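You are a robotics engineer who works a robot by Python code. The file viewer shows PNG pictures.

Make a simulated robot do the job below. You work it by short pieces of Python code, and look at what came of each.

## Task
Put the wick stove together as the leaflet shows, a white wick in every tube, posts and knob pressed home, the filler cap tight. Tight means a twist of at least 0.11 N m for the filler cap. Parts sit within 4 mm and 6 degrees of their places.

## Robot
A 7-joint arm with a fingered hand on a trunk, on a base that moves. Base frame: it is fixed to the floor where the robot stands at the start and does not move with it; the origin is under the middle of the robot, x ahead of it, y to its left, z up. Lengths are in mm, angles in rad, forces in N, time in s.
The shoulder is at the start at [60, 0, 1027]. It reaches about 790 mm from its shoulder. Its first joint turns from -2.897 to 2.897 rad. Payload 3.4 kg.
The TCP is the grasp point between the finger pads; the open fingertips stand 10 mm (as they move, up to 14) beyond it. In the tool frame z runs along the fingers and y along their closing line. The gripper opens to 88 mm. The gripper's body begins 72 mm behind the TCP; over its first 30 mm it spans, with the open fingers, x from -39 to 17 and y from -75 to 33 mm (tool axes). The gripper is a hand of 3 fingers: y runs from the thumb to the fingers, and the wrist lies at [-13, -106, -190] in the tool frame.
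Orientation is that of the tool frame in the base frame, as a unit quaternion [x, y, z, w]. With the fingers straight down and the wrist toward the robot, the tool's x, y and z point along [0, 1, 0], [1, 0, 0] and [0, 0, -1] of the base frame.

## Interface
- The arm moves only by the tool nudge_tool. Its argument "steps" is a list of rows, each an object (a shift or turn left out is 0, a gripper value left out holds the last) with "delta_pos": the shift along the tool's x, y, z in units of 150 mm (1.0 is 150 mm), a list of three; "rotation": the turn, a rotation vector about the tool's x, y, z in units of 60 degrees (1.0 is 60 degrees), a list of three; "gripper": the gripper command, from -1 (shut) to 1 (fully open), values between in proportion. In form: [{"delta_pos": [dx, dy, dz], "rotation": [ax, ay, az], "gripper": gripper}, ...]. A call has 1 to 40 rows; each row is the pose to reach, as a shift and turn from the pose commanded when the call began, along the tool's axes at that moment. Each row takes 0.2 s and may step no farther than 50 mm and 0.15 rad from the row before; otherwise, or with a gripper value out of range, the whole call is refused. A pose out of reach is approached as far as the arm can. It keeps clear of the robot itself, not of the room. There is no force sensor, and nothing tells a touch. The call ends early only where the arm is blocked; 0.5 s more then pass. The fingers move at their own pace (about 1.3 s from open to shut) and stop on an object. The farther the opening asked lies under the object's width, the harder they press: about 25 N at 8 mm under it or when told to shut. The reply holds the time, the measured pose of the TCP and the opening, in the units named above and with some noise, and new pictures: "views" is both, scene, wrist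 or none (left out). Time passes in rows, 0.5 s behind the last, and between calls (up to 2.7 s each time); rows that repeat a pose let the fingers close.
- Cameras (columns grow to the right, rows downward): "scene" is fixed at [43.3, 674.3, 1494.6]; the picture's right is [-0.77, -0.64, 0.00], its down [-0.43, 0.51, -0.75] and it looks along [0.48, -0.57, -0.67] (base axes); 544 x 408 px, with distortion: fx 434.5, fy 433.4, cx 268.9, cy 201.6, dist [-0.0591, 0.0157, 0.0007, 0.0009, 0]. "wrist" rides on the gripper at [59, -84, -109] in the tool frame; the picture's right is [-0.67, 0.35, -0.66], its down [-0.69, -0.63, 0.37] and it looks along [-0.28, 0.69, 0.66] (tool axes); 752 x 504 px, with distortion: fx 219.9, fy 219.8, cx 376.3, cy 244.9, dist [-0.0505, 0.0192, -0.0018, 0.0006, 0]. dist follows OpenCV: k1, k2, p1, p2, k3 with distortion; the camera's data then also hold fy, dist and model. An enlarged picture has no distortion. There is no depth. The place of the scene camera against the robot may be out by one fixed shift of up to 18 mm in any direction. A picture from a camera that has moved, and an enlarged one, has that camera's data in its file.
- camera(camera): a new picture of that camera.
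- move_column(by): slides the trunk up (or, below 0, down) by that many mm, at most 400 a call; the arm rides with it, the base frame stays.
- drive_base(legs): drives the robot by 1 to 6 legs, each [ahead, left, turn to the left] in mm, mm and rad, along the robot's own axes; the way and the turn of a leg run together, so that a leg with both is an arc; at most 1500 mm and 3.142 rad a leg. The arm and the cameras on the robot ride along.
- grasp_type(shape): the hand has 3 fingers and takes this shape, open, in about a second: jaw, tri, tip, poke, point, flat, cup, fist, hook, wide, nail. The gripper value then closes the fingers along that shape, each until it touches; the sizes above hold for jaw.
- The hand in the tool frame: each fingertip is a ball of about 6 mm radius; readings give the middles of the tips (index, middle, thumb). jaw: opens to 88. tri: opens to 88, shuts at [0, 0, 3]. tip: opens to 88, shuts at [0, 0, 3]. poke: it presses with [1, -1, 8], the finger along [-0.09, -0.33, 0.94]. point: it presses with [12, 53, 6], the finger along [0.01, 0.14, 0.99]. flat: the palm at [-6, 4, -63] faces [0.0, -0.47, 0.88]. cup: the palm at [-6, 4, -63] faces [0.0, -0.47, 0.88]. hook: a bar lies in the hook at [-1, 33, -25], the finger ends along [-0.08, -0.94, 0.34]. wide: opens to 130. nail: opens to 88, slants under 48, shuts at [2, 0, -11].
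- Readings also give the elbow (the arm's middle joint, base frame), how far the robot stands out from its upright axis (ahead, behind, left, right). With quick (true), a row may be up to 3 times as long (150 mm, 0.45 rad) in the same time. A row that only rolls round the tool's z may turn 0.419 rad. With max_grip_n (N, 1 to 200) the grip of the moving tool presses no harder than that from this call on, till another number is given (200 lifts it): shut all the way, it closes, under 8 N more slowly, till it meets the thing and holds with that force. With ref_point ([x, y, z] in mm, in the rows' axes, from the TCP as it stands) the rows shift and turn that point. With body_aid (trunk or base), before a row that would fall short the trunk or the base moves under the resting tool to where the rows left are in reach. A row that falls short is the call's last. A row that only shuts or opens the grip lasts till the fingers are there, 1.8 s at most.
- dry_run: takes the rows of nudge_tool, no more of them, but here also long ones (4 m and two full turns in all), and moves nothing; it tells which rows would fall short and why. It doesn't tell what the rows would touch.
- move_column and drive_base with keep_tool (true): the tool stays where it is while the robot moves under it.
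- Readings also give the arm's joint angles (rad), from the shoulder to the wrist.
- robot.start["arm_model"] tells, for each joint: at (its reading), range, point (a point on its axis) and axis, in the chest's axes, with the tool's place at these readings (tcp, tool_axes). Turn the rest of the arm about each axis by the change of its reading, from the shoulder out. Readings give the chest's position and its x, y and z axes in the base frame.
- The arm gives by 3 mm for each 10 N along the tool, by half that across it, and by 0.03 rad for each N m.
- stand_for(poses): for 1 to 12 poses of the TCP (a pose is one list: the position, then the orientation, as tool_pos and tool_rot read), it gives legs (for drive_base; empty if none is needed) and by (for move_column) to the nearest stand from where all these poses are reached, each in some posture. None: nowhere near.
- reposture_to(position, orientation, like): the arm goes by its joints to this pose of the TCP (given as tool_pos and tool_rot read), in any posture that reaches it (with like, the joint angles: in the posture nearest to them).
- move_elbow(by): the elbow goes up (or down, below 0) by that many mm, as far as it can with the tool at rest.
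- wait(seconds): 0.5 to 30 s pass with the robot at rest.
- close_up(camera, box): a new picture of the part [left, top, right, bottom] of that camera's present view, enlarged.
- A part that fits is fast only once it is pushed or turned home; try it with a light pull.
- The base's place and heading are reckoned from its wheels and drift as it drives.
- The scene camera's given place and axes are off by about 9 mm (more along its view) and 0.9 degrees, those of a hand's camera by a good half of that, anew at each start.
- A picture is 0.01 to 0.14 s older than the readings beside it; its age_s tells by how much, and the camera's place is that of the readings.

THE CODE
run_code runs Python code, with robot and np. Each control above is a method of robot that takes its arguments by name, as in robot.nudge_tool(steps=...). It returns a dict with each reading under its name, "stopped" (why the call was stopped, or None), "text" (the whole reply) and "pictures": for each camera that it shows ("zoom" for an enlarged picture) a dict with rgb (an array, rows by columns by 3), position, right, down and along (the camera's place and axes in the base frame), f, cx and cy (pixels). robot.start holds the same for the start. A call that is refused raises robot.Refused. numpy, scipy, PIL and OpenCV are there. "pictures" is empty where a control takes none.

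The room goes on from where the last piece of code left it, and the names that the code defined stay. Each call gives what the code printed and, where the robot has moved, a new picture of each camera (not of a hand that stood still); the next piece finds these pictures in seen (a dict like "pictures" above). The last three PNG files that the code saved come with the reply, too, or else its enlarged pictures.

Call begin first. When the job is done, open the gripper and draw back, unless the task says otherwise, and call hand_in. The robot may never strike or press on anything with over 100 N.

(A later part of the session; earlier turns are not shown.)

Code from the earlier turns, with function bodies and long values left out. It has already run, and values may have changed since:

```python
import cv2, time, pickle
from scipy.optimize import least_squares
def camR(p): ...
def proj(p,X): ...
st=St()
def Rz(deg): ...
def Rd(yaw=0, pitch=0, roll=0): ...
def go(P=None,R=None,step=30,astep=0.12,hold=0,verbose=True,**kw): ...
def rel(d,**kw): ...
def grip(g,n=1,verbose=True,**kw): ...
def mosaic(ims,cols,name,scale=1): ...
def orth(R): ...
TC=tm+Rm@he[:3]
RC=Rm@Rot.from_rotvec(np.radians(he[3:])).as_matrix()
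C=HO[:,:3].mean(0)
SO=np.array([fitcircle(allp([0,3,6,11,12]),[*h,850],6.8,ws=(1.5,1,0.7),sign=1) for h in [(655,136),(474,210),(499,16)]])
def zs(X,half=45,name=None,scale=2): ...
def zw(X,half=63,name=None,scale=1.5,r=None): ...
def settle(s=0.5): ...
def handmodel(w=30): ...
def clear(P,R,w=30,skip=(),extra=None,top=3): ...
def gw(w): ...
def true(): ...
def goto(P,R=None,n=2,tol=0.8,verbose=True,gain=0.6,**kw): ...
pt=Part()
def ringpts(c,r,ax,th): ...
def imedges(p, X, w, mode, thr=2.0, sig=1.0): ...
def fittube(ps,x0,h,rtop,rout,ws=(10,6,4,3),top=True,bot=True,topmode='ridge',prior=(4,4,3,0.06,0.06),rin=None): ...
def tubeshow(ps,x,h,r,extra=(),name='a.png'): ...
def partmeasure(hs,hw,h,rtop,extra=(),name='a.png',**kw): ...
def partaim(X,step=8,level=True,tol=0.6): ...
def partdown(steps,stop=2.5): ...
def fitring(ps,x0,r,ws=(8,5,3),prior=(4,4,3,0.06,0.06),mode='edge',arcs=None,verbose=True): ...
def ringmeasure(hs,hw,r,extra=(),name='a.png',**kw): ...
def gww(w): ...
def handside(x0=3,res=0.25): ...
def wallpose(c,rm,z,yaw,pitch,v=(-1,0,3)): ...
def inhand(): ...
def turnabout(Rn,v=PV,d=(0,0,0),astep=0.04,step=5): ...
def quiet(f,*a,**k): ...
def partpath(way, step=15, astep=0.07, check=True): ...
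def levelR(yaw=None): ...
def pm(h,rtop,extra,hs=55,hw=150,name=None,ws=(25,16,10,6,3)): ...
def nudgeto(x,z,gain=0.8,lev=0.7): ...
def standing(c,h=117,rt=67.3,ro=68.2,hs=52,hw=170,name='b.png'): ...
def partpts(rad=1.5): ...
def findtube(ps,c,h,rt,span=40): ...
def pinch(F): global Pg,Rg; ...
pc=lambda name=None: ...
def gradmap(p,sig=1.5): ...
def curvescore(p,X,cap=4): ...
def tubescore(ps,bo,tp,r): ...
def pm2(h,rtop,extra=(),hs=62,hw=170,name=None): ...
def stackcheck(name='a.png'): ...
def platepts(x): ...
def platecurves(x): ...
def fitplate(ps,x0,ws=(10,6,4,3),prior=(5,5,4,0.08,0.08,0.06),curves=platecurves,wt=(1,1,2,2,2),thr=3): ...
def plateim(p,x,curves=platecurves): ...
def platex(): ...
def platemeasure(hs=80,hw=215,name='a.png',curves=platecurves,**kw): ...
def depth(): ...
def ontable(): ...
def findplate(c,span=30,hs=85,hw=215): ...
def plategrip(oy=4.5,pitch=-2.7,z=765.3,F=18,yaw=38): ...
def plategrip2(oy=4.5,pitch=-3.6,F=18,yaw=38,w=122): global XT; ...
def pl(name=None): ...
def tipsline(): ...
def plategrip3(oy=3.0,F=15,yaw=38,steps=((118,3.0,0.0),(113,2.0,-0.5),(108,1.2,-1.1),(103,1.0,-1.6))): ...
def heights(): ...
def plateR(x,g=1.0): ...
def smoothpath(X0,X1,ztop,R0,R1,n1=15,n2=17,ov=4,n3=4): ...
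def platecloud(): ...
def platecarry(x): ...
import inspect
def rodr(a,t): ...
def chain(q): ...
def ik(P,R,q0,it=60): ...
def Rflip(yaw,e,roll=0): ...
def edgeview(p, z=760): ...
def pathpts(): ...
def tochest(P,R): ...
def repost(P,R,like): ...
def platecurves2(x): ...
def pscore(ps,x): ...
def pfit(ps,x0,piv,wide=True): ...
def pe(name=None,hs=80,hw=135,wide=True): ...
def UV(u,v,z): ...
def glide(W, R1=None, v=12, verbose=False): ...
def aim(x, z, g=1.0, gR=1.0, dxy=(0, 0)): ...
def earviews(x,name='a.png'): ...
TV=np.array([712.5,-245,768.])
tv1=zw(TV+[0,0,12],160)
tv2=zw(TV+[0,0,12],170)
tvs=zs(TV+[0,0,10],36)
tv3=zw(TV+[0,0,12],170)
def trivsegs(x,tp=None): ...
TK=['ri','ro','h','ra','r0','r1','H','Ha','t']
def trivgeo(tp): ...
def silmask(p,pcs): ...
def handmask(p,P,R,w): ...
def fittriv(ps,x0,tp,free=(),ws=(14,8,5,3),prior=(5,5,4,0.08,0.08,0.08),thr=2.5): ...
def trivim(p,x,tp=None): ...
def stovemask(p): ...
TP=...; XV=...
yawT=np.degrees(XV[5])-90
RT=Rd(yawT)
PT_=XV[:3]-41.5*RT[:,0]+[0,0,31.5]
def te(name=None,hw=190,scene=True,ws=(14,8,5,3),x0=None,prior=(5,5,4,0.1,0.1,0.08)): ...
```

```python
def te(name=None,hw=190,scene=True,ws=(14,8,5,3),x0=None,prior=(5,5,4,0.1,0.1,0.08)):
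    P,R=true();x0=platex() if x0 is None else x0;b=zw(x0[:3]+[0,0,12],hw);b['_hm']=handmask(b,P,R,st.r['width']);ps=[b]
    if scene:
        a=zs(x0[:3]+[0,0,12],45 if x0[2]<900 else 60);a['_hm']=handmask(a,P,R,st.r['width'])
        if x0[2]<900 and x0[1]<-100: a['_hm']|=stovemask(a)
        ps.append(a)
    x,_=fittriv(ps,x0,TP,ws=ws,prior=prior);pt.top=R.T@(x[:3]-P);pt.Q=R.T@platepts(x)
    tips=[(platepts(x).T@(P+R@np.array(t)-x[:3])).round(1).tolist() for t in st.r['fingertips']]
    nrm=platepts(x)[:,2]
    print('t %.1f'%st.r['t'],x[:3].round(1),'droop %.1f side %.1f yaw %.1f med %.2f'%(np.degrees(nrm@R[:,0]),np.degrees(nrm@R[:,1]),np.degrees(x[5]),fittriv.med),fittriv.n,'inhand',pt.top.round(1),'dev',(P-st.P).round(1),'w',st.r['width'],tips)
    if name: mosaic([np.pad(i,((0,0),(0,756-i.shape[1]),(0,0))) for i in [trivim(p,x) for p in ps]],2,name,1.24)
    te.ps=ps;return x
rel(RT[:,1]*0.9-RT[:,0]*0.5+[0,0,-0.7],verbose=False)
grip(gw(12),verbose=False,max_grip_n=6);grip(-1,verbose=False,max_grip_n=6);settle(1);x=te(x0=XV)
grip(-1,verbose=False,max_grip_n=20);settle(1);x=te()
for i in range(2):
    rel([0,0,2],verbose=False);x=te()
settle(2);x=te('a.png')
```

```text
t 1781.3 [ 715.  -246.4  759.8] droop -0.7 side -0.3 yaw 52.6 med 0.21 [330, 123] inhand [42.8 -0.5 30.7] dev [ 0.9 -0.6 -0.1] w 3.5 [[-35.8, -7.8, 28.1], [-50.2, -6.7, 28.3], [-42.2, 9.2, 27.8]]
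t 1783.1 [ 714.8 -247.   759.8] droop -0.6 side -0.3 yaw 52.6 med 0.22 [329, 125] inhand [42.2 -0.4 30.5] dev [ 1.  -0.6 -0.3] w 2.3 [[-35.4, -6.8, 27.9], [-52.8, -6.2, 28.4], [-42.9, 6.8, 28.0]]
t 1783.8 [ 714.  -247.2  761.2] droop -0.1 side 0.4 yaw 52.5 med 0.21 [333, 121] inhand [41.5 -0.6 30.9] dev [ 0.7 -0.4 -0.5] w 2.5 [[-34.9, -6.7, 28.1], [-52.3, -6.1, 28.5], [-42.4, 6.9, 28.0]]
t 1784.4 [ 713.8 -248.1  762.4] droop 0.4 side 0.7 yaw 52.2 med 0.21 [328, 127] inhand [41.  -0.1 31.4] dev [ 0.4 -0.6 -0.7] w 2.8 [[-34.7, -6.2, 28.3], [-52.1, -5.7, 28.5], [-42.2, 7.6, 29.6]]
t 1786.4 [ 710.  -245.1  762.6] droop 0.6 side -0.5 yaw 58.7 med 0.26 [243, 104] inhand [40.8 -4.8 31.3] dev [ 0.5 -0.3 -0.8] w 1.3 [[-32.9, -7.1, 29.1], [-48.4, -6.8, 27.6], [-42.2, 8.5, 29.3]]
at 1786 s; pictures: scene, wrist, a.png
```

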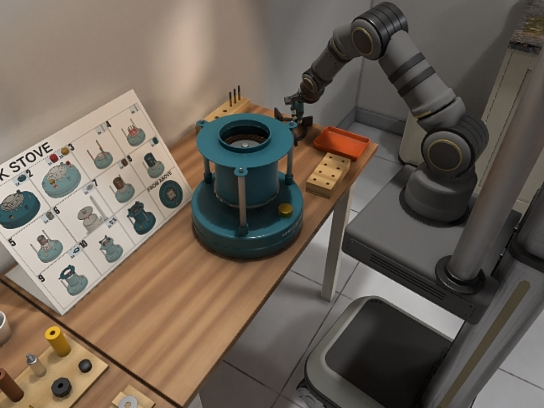

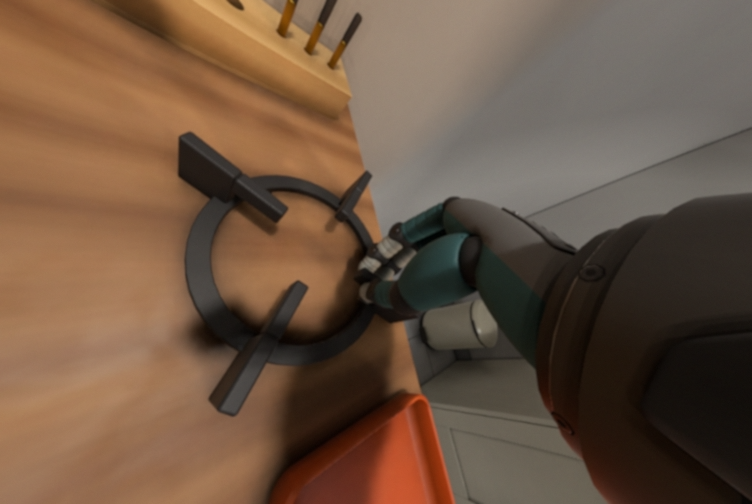

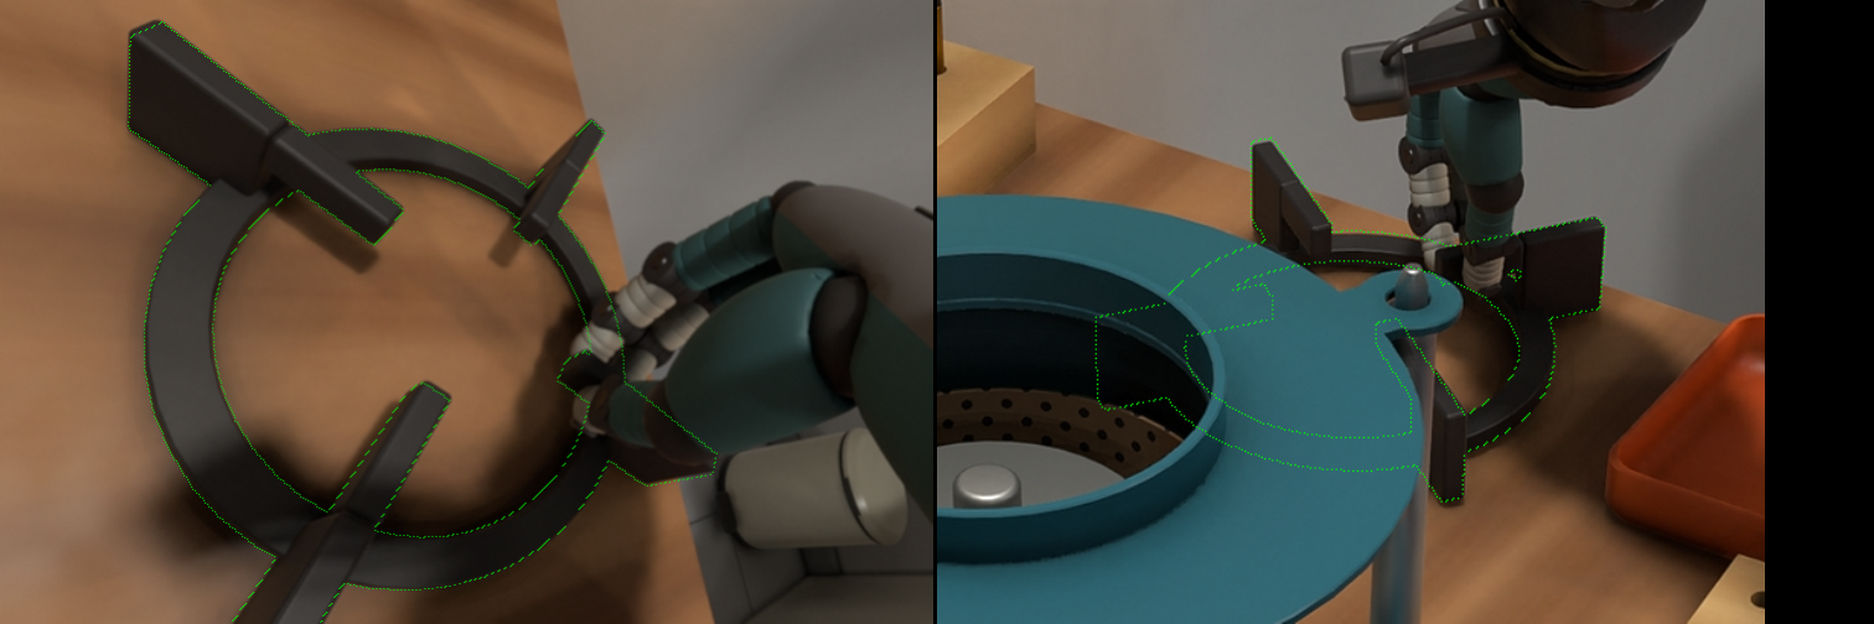

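```python
rel([0,0,-3.5],step=2,verbose=False);grip(gw(22),verbose=False);XV=te();XV[2]=760.3;XV[3:5]=0
RT=Rd(np.degrees(XV[5])-90);PT_=XV[:3]-44*RT[:,0]+0.5*RT[:,1]+[0,0,30.5]
goto(PT_,RT,step=3,tol=0.6)
grip(gw(12),verbose=False,max_grip_n=6);grip(-1,verbose=False,max_grip_n=6);settle(1);x=te(x0=XV)
grip(-1,verbose=False,max_grip_n=14);settle(1);x=te()
for i in range(3):
    rel([0,0,3],verbose=False);x=te()
for i in range(3):
    settle(4);x=te('a.png')
```

```text
t 1788.7 [ 710.6 -245.7  760.1] droop -0.6 side -0.1 yaw 55.5 med 0.21 [331, 119] inhand [41.1 -3.3 31.4] dev [-0.3 -0.2  0.4] w 21.2 [[-34.3, -17.3, 28.6], [-49.9, -17.1, 27.8], [-41.1, 17.9, 30.2]]
at [ 685.93 -282.62  790.73] miss [-0.22 -0.32 -0.07] off [ 0.38 -0.23  0.73] aerr [-0.4   0.17 -0.29] w 21.9
t 1793.2 [ 710.8 -245.9  759.8] droop -0.7 side -0.2 yaw 55.4 med 0.20 [334, 121] inhand [44.7 -0.2 30.4] dev [ 0.1 -0.4  0.9] w 5.1 [[-36.5, -7.1, 27.9], [-50.8, -8.4, 27.1], [-44.2, 8.9, 29.1]]
t 1794.8 [ 711.  -246.   759.8] droop -0.7 side -0.3 yaw 55.5 med 0.20 [337, 117] inhand [44.5 -0.3 30.4] dev [ 0.4 -0.4  1. ] w 4.4 [[-35.8, -7.6, 27.7], [-52.4, -7.6, 28.4], [-43.9, 8.7, 29.2]]
t 1795.4 [ 710.8 -245.8  760.8] droop -0.3 side -0.2 yaw 55.5 med 0.21 [336, 119] inhand [43.9 -0.3 30.2] dev [ 0.7  0.4 -1.3] w 4.0 [[-35.4, -7.6, 27.1], [-52.0, -7.7, 27.7], [-43.5, 8.7, 28.6]]
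t 1796.0 [ 711.  -246.2  763. ] droop 0.9 side -0.1 yaw 55.5 med 0.22 [300, 130] inhand [43.  -0.2 32.2] dev [ 1.3  0.7 -0.1] w 4.0 [[-35.0, -7.5, 28.4], [-51.6, -7.5, 28.7], [-43.2, 8.9, 29.7]]
t 1796.9 [ 710.1 -247.9  765.7] droop 2.8 side -0.0 yaw 55.5 med 0.23 [321, 131] inhand [42.5 -0.1 33.8] dev [ 0.5 -0.5  1.3] w 4.0 [[-35.6, -7.2, 28.9], [-52.2, -7.3, 28.6], [-43.8, 9.1, 29.9]]
t 1800.9 [ 710.2 -247.8  765.7] droop 2.9 side 0.4 yaw 55.5 med 0.22 [304, 132] inhand [41.8 -0.2 33.5] dev [1.2 0.1 0.9] w 3.9 [[-36.6, -7.2, 28.5], [-51.5, -7.1, 28.3], [-44.6, 8.2, 29.2]]
t 1804.9 [ 710.1 -247.9  765.6] droop 2.8 side 0.4 yaw 55.5 med 0.22 [310, 132] inhand [41.8 -0.2 33.5] dev [1.1 0.1 0.9] w 3.9 [[-36.6, -7.2, 28.6], [-51.5, -7.1, 28.4], [-44.6, 8.2, 29.3]]
t 1808.9 [ 710.1 -247.9  765.7] droop 2.9 side 0.4 yaw 55.5 med 0.24 [311, 130] inhand [41.8 -0.2 33.5] dev [1.1 0.1 0.9] w 3.9 [[-36.6, -7.2, 28.6], [-51.5, -7.1, 28.4], [-44.5, 8.2, 29.3]]
at 1809 s; pictures: scene, wrist, a.png
```

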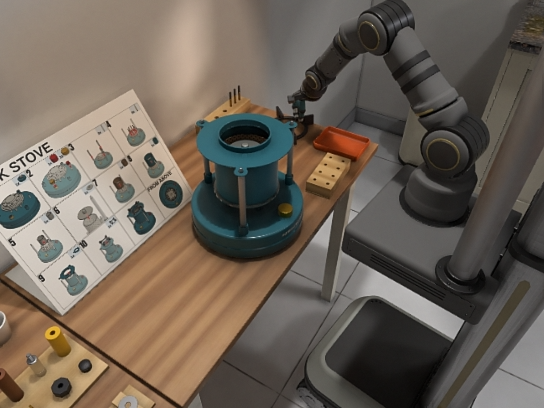

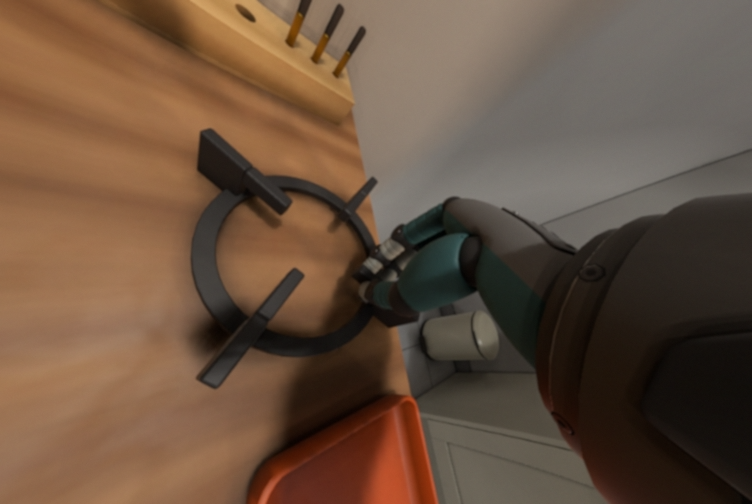

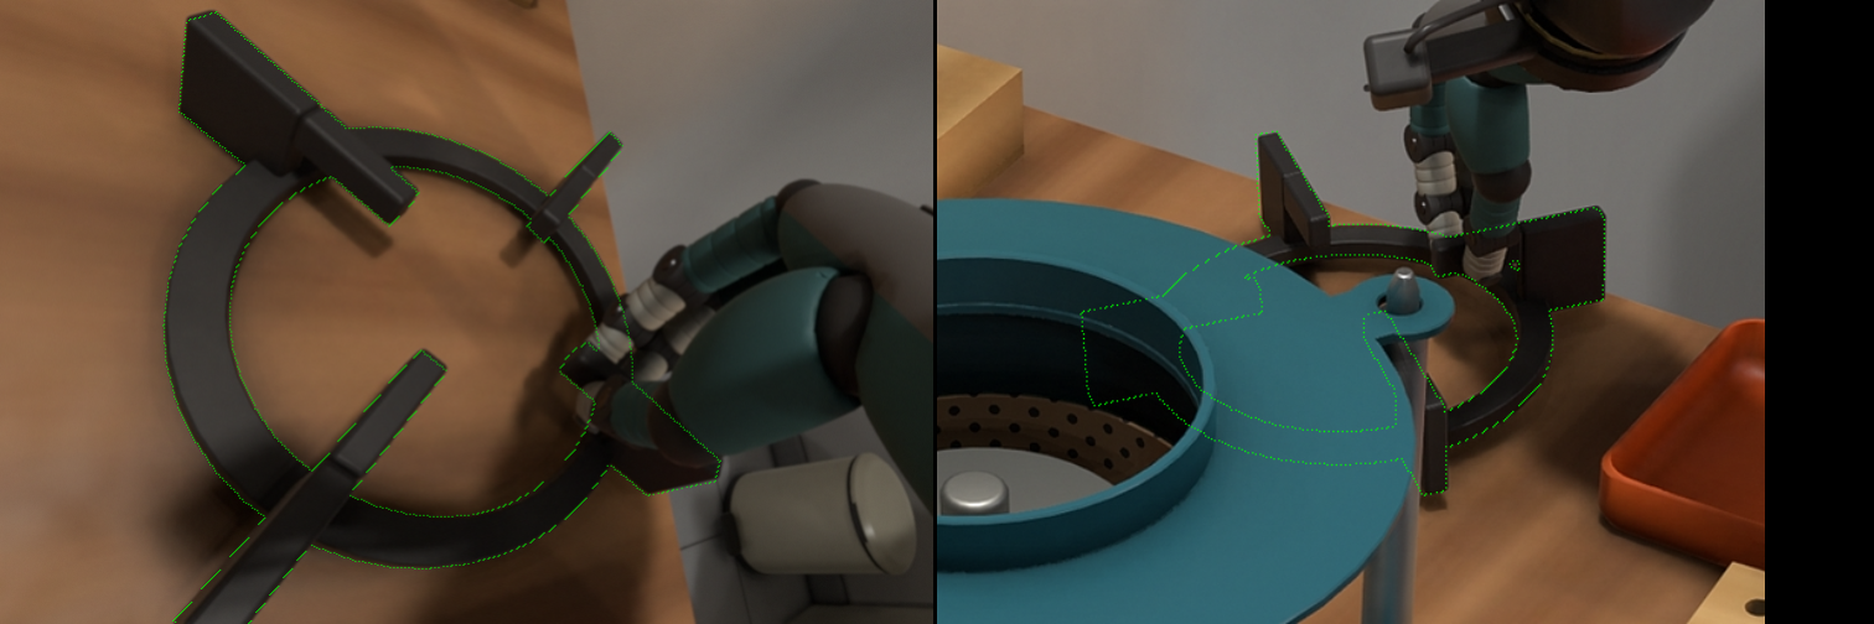

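```python
for i in range(2):
    rel([0,0,2.5],verbose=False);x=te()
settle(3);x=te('a.png')
```

```text
t 1809.5 [ 709.6 -249.   767.4] droop 3.8 side 0.4 yaw 55.5 med 0.23 [325, 130] inhand [41.5  0.1 34.2] dev [ 0.5 -0.6  0.8] w 3.9 [[-36.8, -7.1, 28.7], [-51.7, -7.0, 28.2], [-44.8, 8.4, 29.3]]
t 1810.0 [ 709.  -249.5  769.1] droop 5.0 side 0.6 yaw 55.4 med 0.22 [351, 137] inhand [40.7 -0.  35.3] dev [ 0.4 -0.5  1. ] w 3.9 [[-36.6, -7.0, 29.1], [-51.5, -6.9, 28.3], [-44.7, 8.4, 29.4]]
t 1813.0 [ 708.6 -250.1  769.3] droop 5.0 side 0.5 yaw 55.4 med 0.22 [364, 133] inhand [40.6  0.  35.5] dev [ 0.  -1.   1.5] w 3.9 [[-36.6, -7.0, 29.3], [-51.5, -7.0, 28.4], [-44.7, 8.4, 29.6]]
at 1813 s; pictures: scene, wrist, a.png
```

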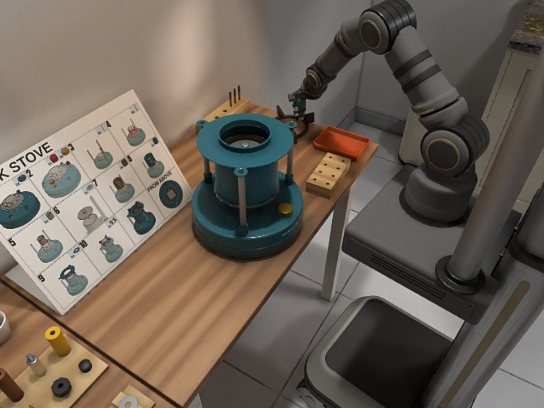

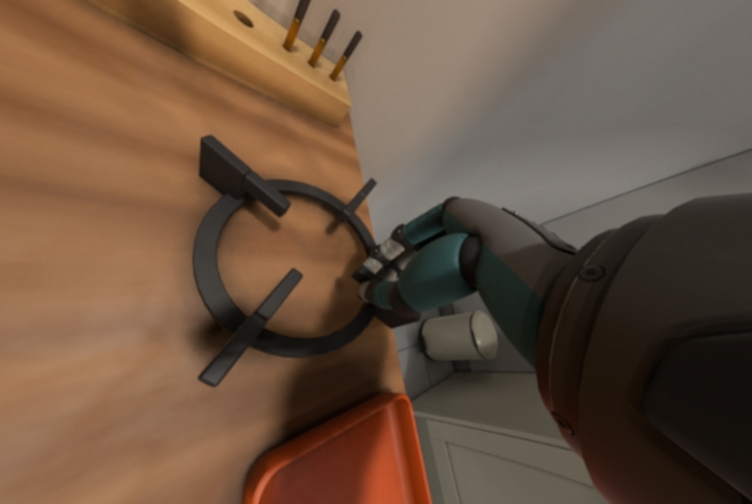

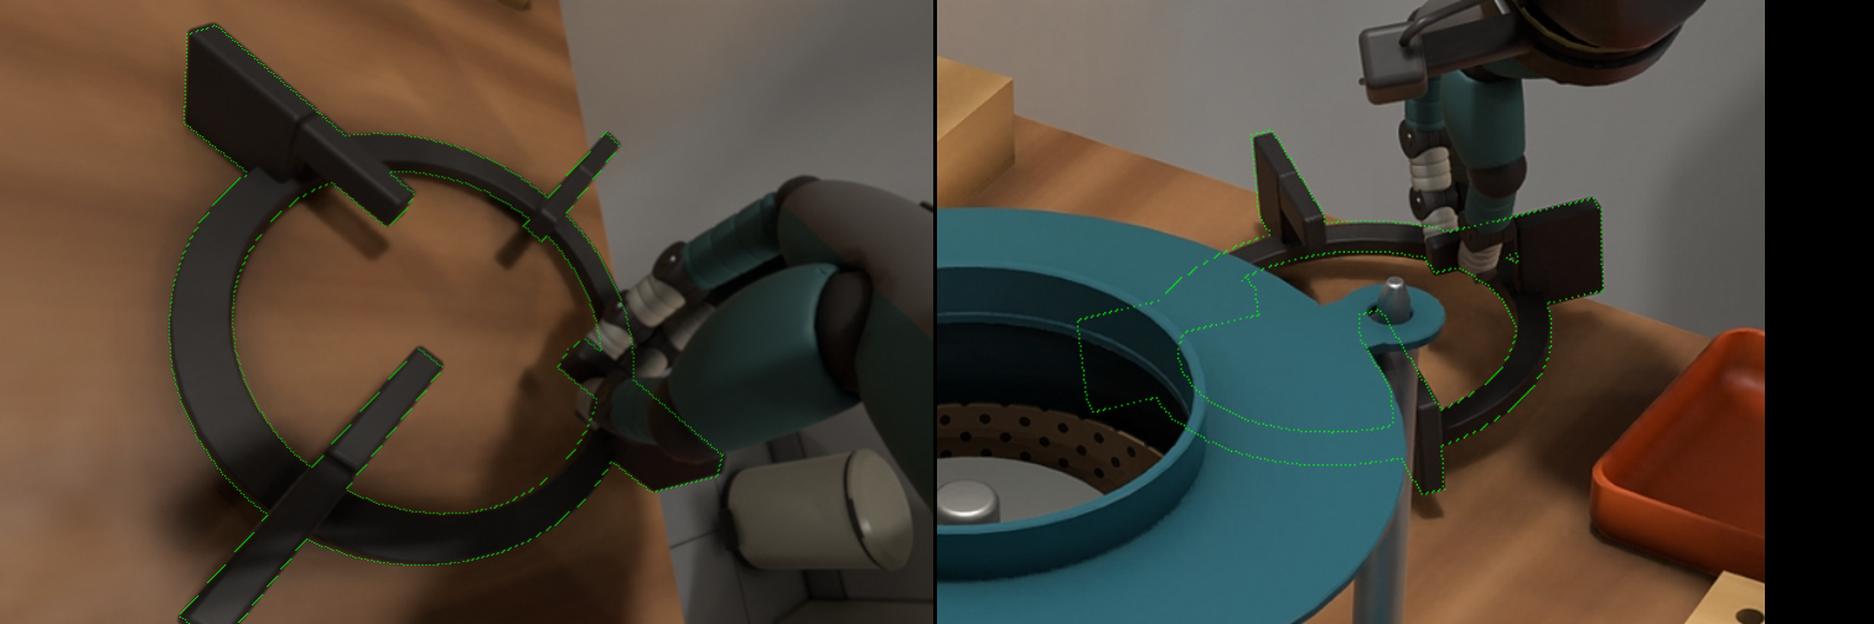

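```python
grip(-1,verbose=False,max_grip_n=25);settle(1);x=te()
for i in range(3):
    rel([0,0,2.5],verbose=False);x=te()
settle(3);x=te('a.png')
```

```text
t 1815.0 [ 703.7 -246.7  772.5] droop 2.8 side 0.5 yaw 58.5 med 0.27 [173, 78] inhand [40.4 -4.9 31.8] dev [-0.3 -0.6  0.8] w 2.3 [[-33.9, -7.7, 27.3], [-52.0, -9.5, 26.4], [-42.8, 5.5, 27.7]]
t 1815.8 [ 703.9 -247.   771. ] droop 6.3 side 1.8 yaw 61.0 med 0.22 [298, 144] inhand [39.3 -5.2 36. ] dev [ 0.6 -0.2  1. ] w 2.3 [[-35.2, -7.6, 29.6], [-52.5, -6.1, 27.7], [-43.5, 7.9, 29.2]]
t 1816.6 [ 704.3 -247.8  772.6] droop 7.4 side 0.4 yaw 60.7 med 0.21 [341, 164] inhand [40.1 -4.4 37.1] dev [-0.1 -1.2  1.2] w 1.0 [[-36.8, -7.5, 29.6], [-50.5, -7.4, 28.0], [-44.3, 8.8, 29.9]]
t 1817.2 [ 703.7 -247.2  774.3] droop 8.6 side 0.9 yaw 60.8 med 0.21 [373, 166] inhand [39.7 -4.8 37.5] dev [-0.1 -0.4  0.8] w 1.0 [[-37.1, -7.6, 29.3], [-50.8, -7.5, 27.4], [-44.5, 8.7, 29.3]]
t 1820.2 [ 703.5 -247.2  774.6] droop 8.9 side 3.4 yaw 59.1 med 0.25 [370, 158] inhand [39.2 -4.7 37.3] dev [ 0. -0.  1.] w 1.2 [[-36.3, -7.3, 29.6], [-51.3, -7.0, 27.8], [-44.3, 8.8, 28.8]]
at 1820 s; pictures: scene, wrist, a.png
```

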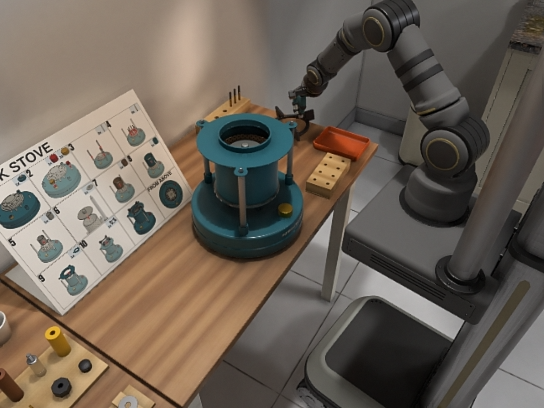

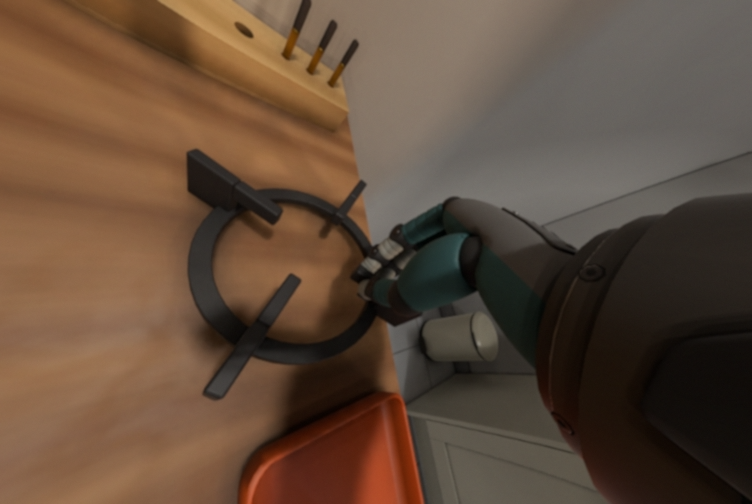

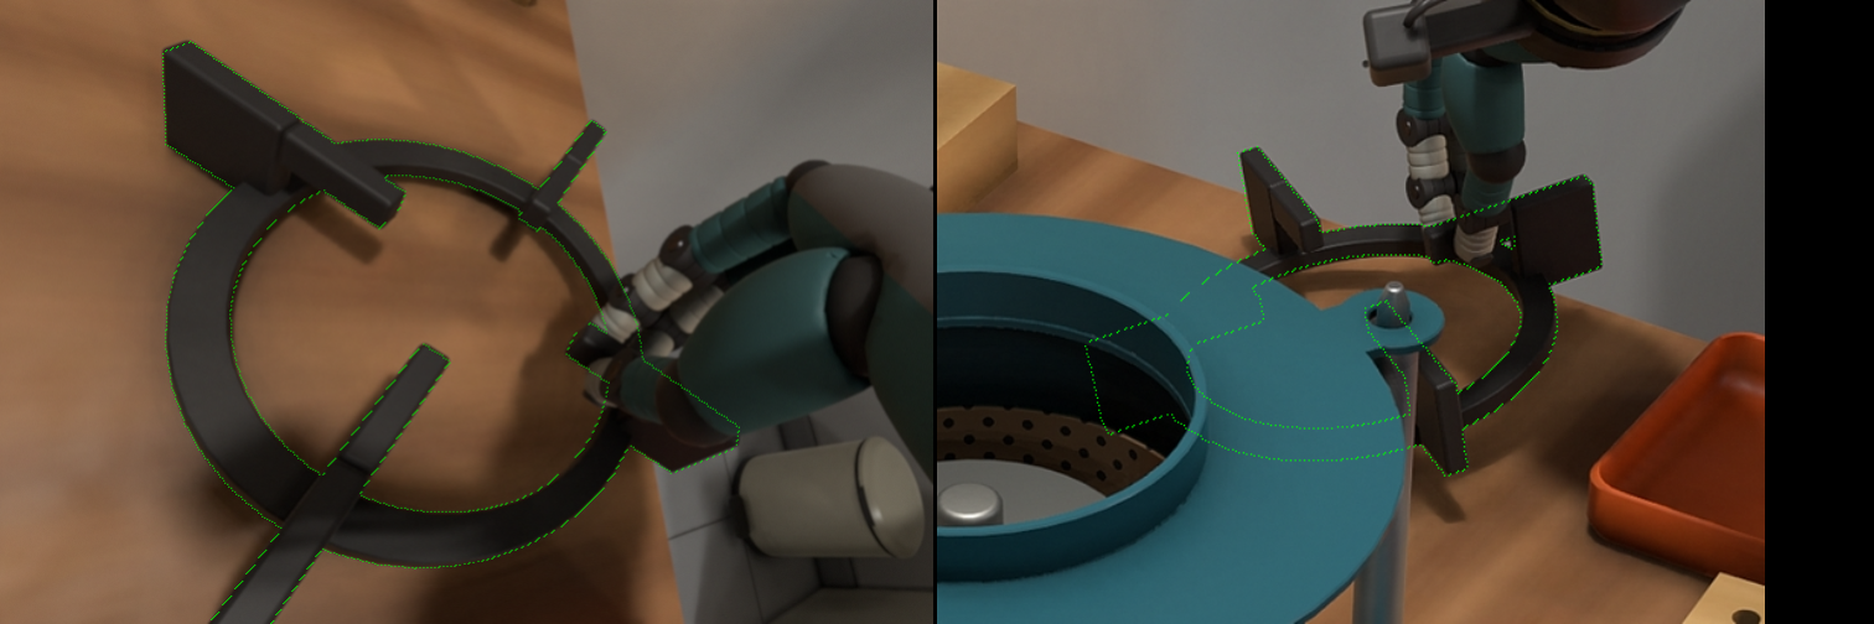

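```python
grip(-1,verbose=False,max_grip_n=10)
Pn=st.P.copy();dz=790.8-true()[0][2];print(dz)
rel(np.array([0,0,dz*0.6])+st.R[:,0]*2.5,step=3,verbose=False);x=te()
grip(-1,verbose=False,max_grip_n=5)
rel(np.array([0,0,dz*0.4+0.5])+st.R[:,0]*2.0,step=2,verbose=False);x=te()
grip(gw(22),verbose=False);x=te()
rel([0,0,60],step=15,verbose=False)
st.r=robot.grasp_type(shape='tip');st.g=1
for w in (74,59):
    grip(gw(w),verbose=False,max_grip_n=15);settle();print(w,st.r['width'],st.r['fingertips'])
x[2]=760.3;x[3:5]=0;XV=te('a.png',x0=x,hw=160)
```

```text
-21.35189927919282
t 1822.3 [ 710.9 -243.6  765.2] droop 2.6 side 1.3 yaw 55.5 med 0.25 [338, 122] inhand [43.6 -1.2 34.3] dev [ 0.4 -0.2  1.2] w 2.8 [[-37.0, -6.0, 30.2], [-51.8, -7.7, 29.5], [-44.2, 8.1, 29.0]]
t 1824.4 [ 712.5 -241.5  760.5] droop -0.5 side -0.5 yaw 56.3 med 0.22 [328, 124] inhand [44.7 -0.9 31.7] dev [-0.  -0.3  2.1] w 2.3 [[-37.2, -7.2, 28.9], [-51.4, -7.5, 29.5], [-44.5, 9.8, 29.2]]
t 1825.9 [ 712.7 -242.1  760.1] droop -0.4 side -0.4 yaw 56.4 med 0.20 [323, 117] inhand [43.8 -0.5 30.2] dev [ 0.4 -0.   0.1] w 18.4 [[-37.4, -17.1, 26.3], [-50.8, -17.4, 26.8], [-43.2, 17.5, 27.0]]
74 73.2 [[0.4, 42.7, 4.0], [-7.2, -3.2, -39.2], [-0.1, -44.3, 2.3]]
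59 59.5 [[-0.7, 35.0, 3.5], [-7.2, -3.2, -39.2], [0.1, -35.7, 2.3]]
t 1830.8 [ 712.3 -242.6  760.1] droop -0.3 side -0.1 yaw 56.4 med 0.22 [412, 129] inhand [45.1  0.5 90.5] dev [-1.4 -1.   0.5] w 59.5 [[-45.8, -34.1, 87.2], [-51.5, 4.1, 130.0], [-44.0, 36.6, 88.5]]
at 1831 s; pictures: scene, wrist, a.png
```

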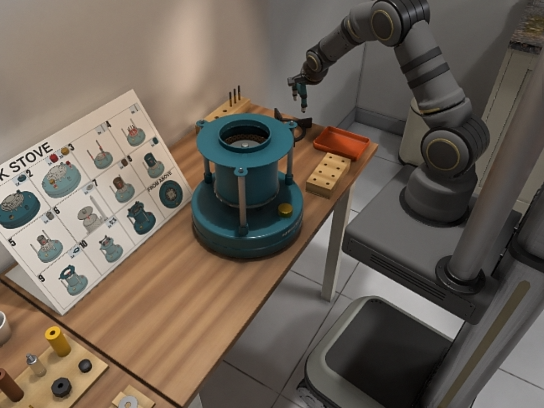

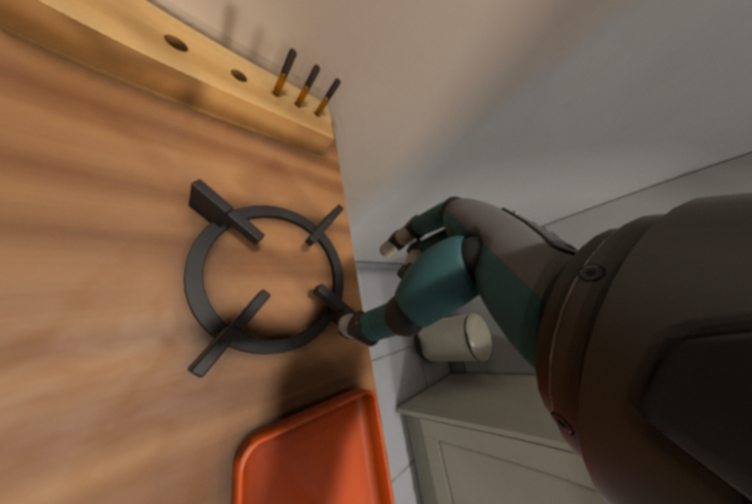

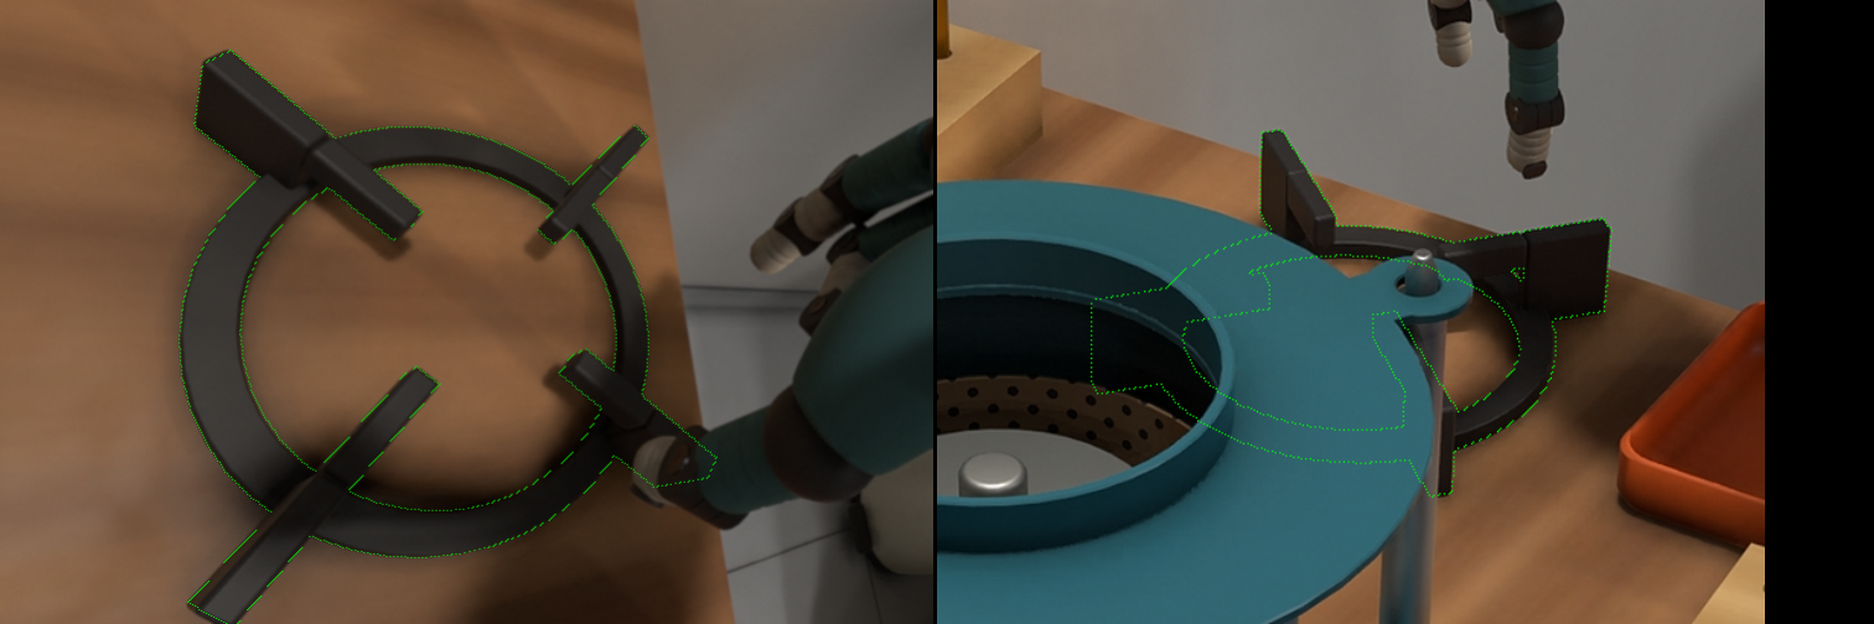

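```python
def trivpose(XV,k=1,pitch=9,zi=25):
    az=np.degrees(XV[5])+90*k;u=np.array([np.cos(np.radians(az)),np.sin(np.radians(az)),0]);R=Rd(az-180,pitch)
    tip=XV[:3]+u*25.2+[0,0,zi];return tip-R@np.array([-0.3,35,3.5]),R
XV[2]=760.3;XV[3:5]=0
PT_,RT=trivpose(XV);print(PT_,clear(PT_,RT,74,skip=('trivet',)))
grip(gw(73),verbose=False)
goto(PT_+[0,0,35],RT);x=te(x0=XV);XV[[0,1,5]]=x[[0,1,5]];PT_,RT=trivpose(XV)
goto(PT_,RT,step=6,tol=0.5);x=te('a.png',x0=XV)
```

```text
[ 662.2  -209.02  783.28] [(8.1, 'table'), (32.3, 'tray'), (76.8, 'top')]
at [ 662.51 -208.79  817.91] miss [ 0.3   0.23 -0.37] off [ 0.42 -0.04  0.92] aerr [-0.22  0.06 -0.04] w 72.4
t 1833.1 [ 712.9 -242.2  760.9] droop -0.4 side 9.2 yaw 56.2 med 0.27 [245, 69] inhand [ 0.3 50.7 65.8] dev [0.5 0.2 1.1] w 72.4 [[-0.2, 18.3, 59.6], [-7.1, 70.0, 95.1], [-0.6, 102.2, 47.3]]
at [ 663.15 -208.89  783.24] miss [ 0.18 -0.54 -0.05] off [ 0.73 -0.58  0.93] aerr [-0.2   0.18  0.14] w 72.4
t 1835.7 [ 712.6 -242.1  760.9] droop -0.6 side 9.4 yaw 56.1 med 0.24 [187, 51] inhand [-0.1 55.3 31.3] dev [ 1.  -1.1  0.9] w 72.4 [[0.1, 17.4, 24.7], [-6.8, 69.3, 60.0], [-0.5, 101.3, 12.1]]
at 1836 s; pictures: scene, wrist, a.png
```

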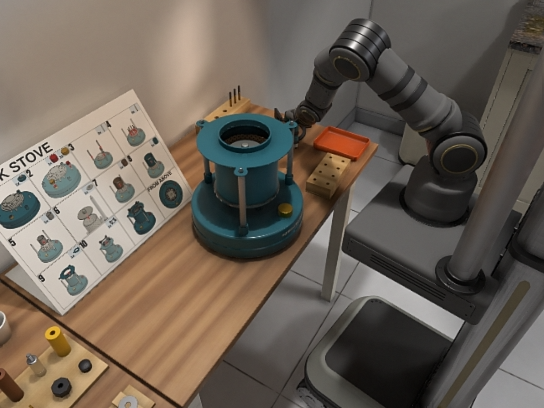

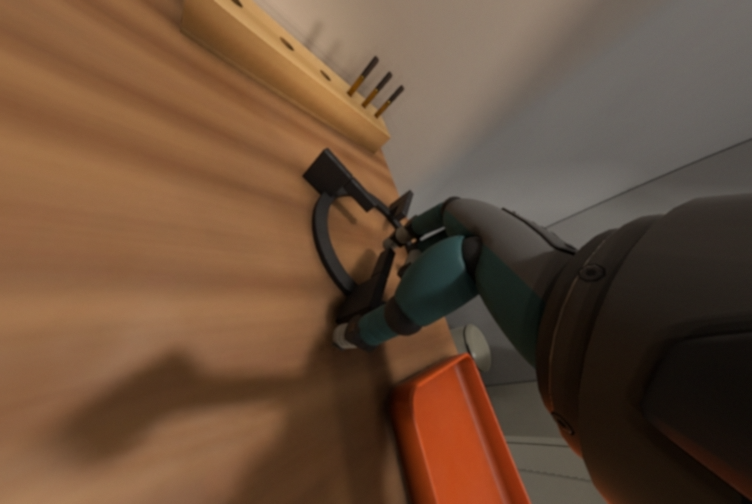

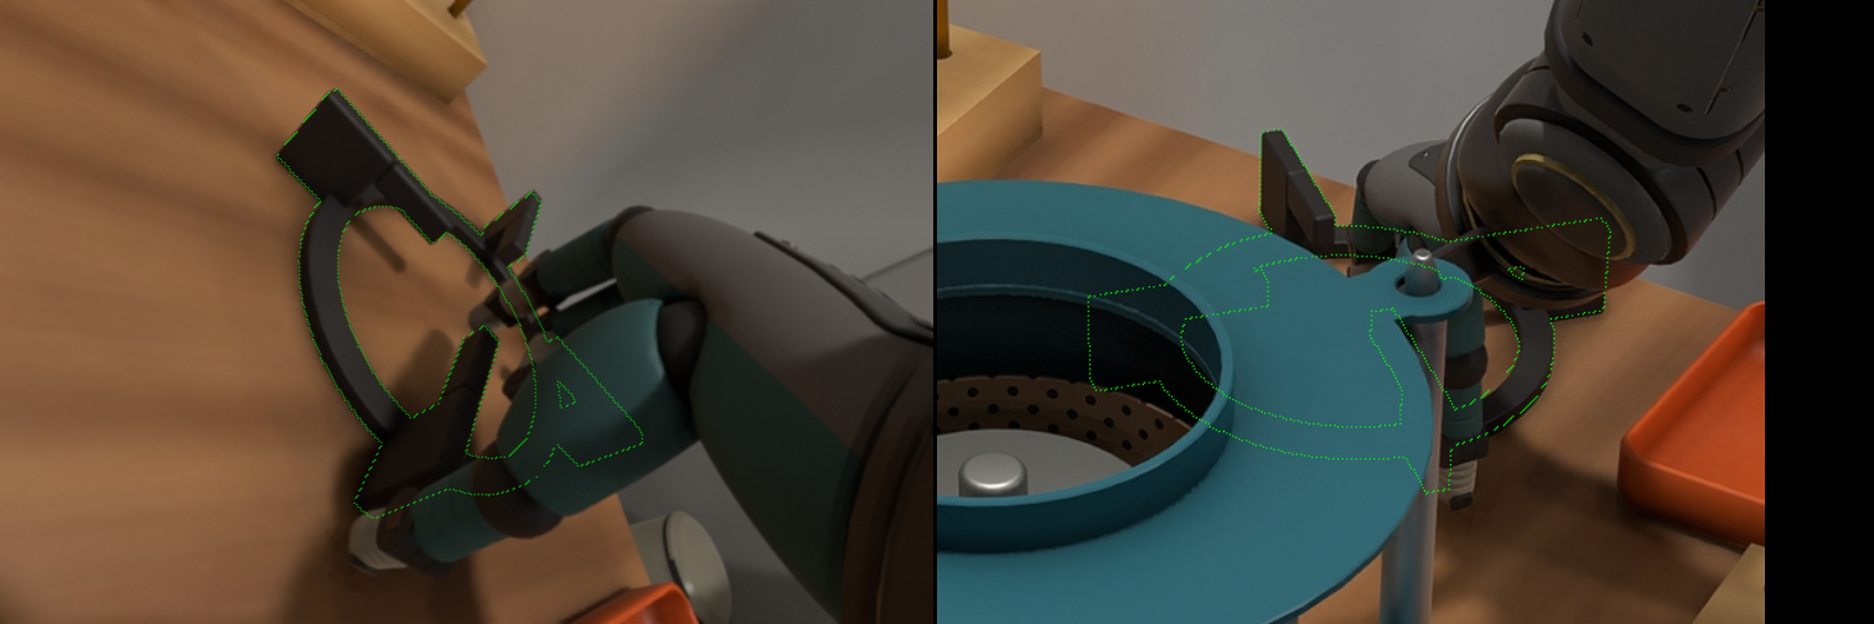

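```python
def te(name=None,hw=150,scene=True,ws=(14,8,5,3),x0=None,prior=(5,5,4,0.1,0.1,0.08)):
    P,R=true();x0=platex() if x0 is None else x0;b=zw(x0[:3]*0.6+P*0.4,hw);b['_hm']=handmask(b,P,R,st.r['width']);ps=[b]
    if scene:
        a=zs(x0[:3]+[0,0,12],45 if x0[2]<900 else 62);a['_hm']=handmask(a,P,R,st.r['width'])
        if x0[2]<900 and x0[1]<-100: a['_hm']|=stovemask(a)
        ps.append(a)
    x,_=fittriv(ps,x0,TP,ws=ws,prior=prior);pt.top=R.T@(x[:3]-P);pt.Q=R.T@platepts(x)
    tips=[(platepts(x).T@(P+R@np.array(t)-x[:3])).round(1).tolist() for t in st.r['fingertips'][::2]]
    nrm=platepts(x)[:,2];xh=R[:,0];yh=np.cross(xh,[0,0,1.])
    print('t %.1f'%st.r['t'],x[:3].round(1),'droop %.1f side %.1f yaw %.1f med %.2f'%(np.degrees(nrm@yh),np.degrees(nrm@xh),np.degrees(x[5]),fittriv.med),fittriv.n,'inhand',pt.top.round(1),'dev',(P-st.P).round(1),'w',st.r['width'],tips)
    if name: mosaic([np.pad(i,((0,0),(0,760-i.shape[1]),(0,0))) for i in [trivim(p,x) for p in ps]],2,name,1.23)
    te.ps=ps;return x
rel([0,0,1.5],verbose=False)
grip(gw(65),verbose=False,max_grip_n=5);grip(-1,verbose=False,max_grip_n=5);settle(1);x=te(x0=XV)
grip(-1,verbose=False,max_grip_n=15);settle(1);x=te()
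for i in range(3):
    rel([0,0,2.5],verbose=False);x=te()
settle(2);x=te('a.png')
```

```text
t 1839.8 [ 712.5 -242.3  760.6] droop 0.3 side -0.7 yaw 56.2 med 0.20 [172, 56] inhand [-1.  56.5 33.2] dev [0.3 0.2 0.8] w 59.4 [[1.6, 27.2, 24.0], [1.3, 95.2, 15.3]]
t 1841.5 [ 712.4 -242.3  760.4] droop 0.2 side -0.6 yaw 56.2 med 0.20 [172, 57] inhand [-0.7 56.8 33. ] dev [-0.1  0.1  0.4] w 57.0 [[1.5, 27.7, 25.2], [1.0, 94.6, 15.3]]
t 1841.9 [ 712.6 -242.2  760.7] droop 0.4 side -0.6 yaw 56.1 med 0.20 [170, 58] inhand [-0.9 56.3 32.8] dev [ 0.6  0.1 -1.7] w 57.1 [[1.5, 27.2, 25.1], [0.5, 94.1, 15.2]]
t 1842.7 [ 712.2 -241.3  762. ] droop 1.3 side -0.8 yaw 56.6 med 0.21 [150, 53] inhand [-0.5 56.  34.1] dev [ 0.   0.6 -1.6] w 57.6 [[1.5, 27.8, 26.4], [1.1, 94.3, 15.2]]
t 1843.6 [ 712.4 -239.2  764.3] droop 2.8 side -1.6 yaw 56.7 med 0.21 [142, 50] inhand [ 0.1 55.1 34.7] dev [ 0.6  1.5 -0.9] w 56.8 [[1.3, 27.6, 26.4], [0.7, 93.8, 13.8]]
t 1845.6 [ 712.  -239.5  764.6] droop 2.7 side -3.4 yaw 55.2 med 0.22 [139, 64] inhand [-0.1 54.7 34.8] dev [ 0.7  1.2 -0.5] w 53.4 [[1.6, 28.0, 25.2], [1.3, 93.3, 14.0]]
at 1846 s; pictures: scene, wrist, a.png
```

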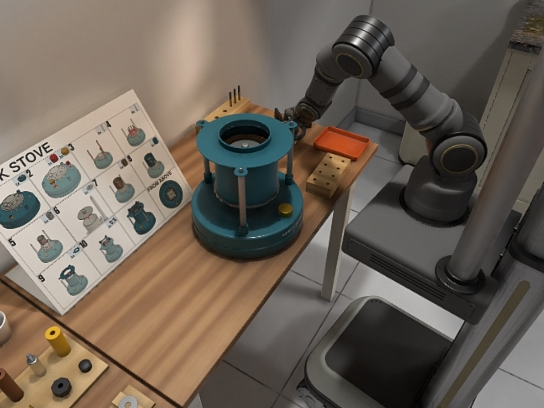

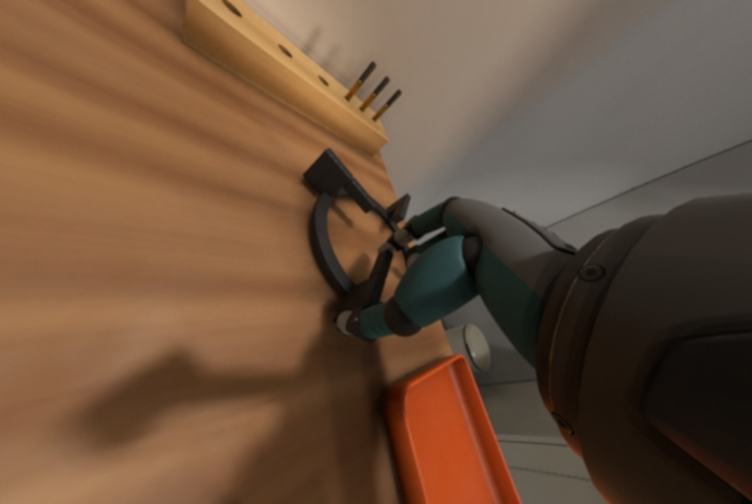

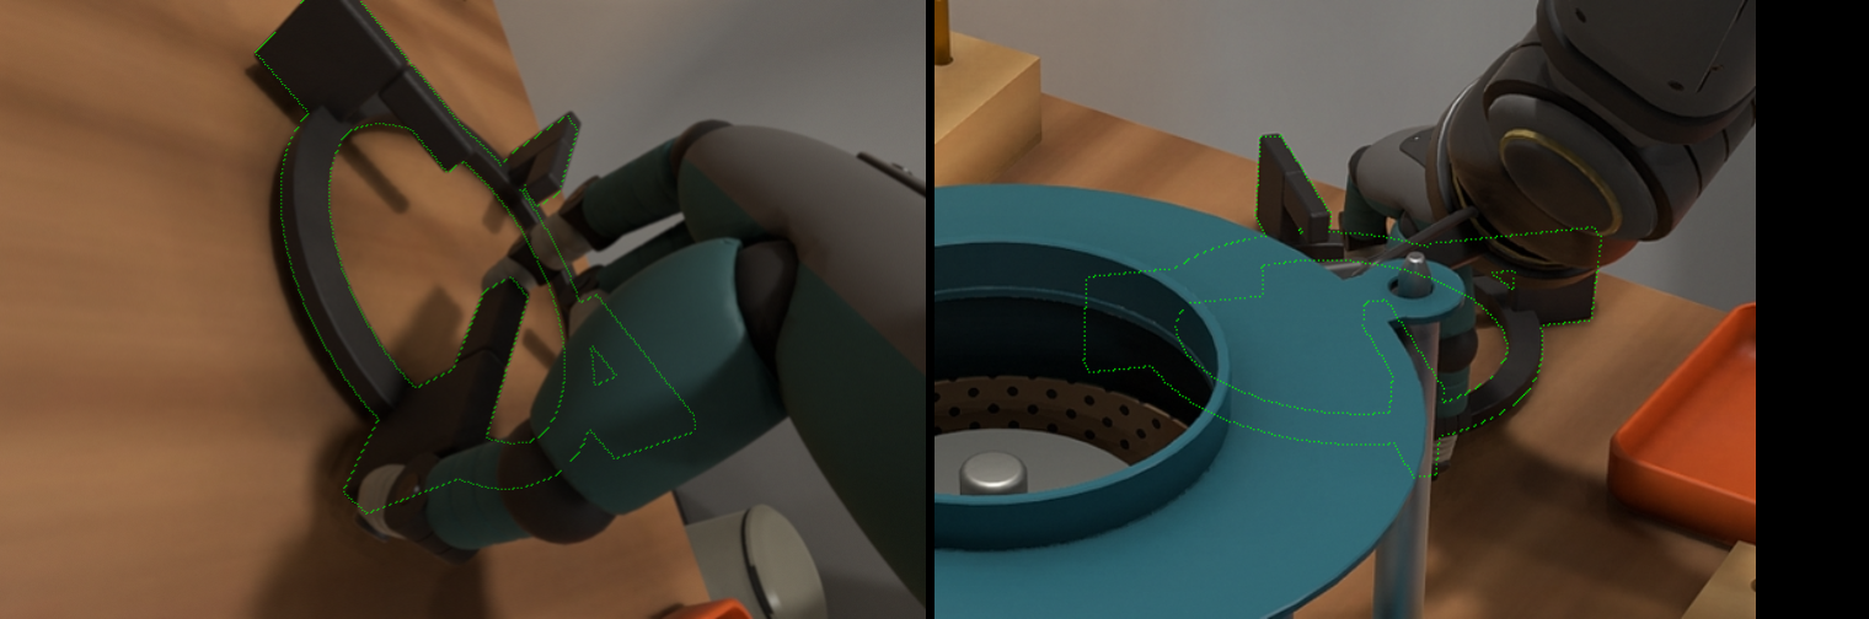

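```python
def low(x): return round(float(min((x[:3]+platepts(x)@Rz(90*k)@[90,0,0])[2] for k in range(4))),1)
for i in range(4):
    rel([0,0,3],verbose=False);x=te();print('   lowest',low(x),st.r['fingertips'][::2])
    if max(abs(np.degrees(x[3:5])))>12: break
settle(2);x=te('a.png');print('   lowest',low(x))
```

```text
t 1846.2 [ 712.4 -240.5  767.6] droop 1.9 side -2.4 yaw 56.1 med 0.21 [156, 54] inhand [-0.  55.2 34.6] dev [ 0.7  0.5 -0.7] w 54.5 [[1.5, 28.1, 25.3], [1.5, 94.2, 14.6]]
   lowest 764.1 [[0.5, 32.2, 4.5], [1.1, -34.8, 3.0]]
t 1847.0 [ 712.2 -239.6  771.7] droop 2.2 side -3.1 yaw 56.1 med 0.22 [134, 61] inhand [ 0.5 54.9 34.6] dev [0.3 0.8 0.5] w 54.5 [[1.3, 28.0, 25.3], [1.2, 94.0, 14.2]]
   lowest 767.2 [[0.5, 32.2, 4.5], [1.1, -34.8, 3.0]]
t 1847.8 [ 711.7 -240.9  774.4] droop 2.6 side -2.5 yaw 56.1 med 0.23 [145, 69] inhand [ 0.3 55.  34.7] dev [-0.  -0.3  0.2] w 54.5 [[1.2, 28.2, 25.1], [1.2, 94.2, 13.6]]
   lowest 770.4 [[0.5, 32.2, 4.5], [1.1, -34.8, 3.0]]
t 1848.3 [ 712.3 -241.1  777.5] droop 2.1 side -2.9 yaw 56.3 med 0.23 [169, 69] inhand [ 0.3 55.1 34.9] dev [ 0.5 -0.3  0.5] w 54.5 [[1.5, 28.2, 25.5], [1.6, 94.3, 14.5]]
   lowest 773.4 [[0.5, 32.2, 4.5], [1.1, -34.8, 3.0]]
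t 1850.3 [ 712.5 -240.2  777.7] droop 2.2 side -2.8 yaw 56.2 med 0.22 [165, 66] inhand [ 0.7 55.  34.6] dev [0.5 0.1 0.5] w 54.5 [[1.0, 28.0, 25.4], [1.1, 94.1, 14.4]]
   lowest 773.7
at 1850 s; pictures: scene, wrist, a.png
```

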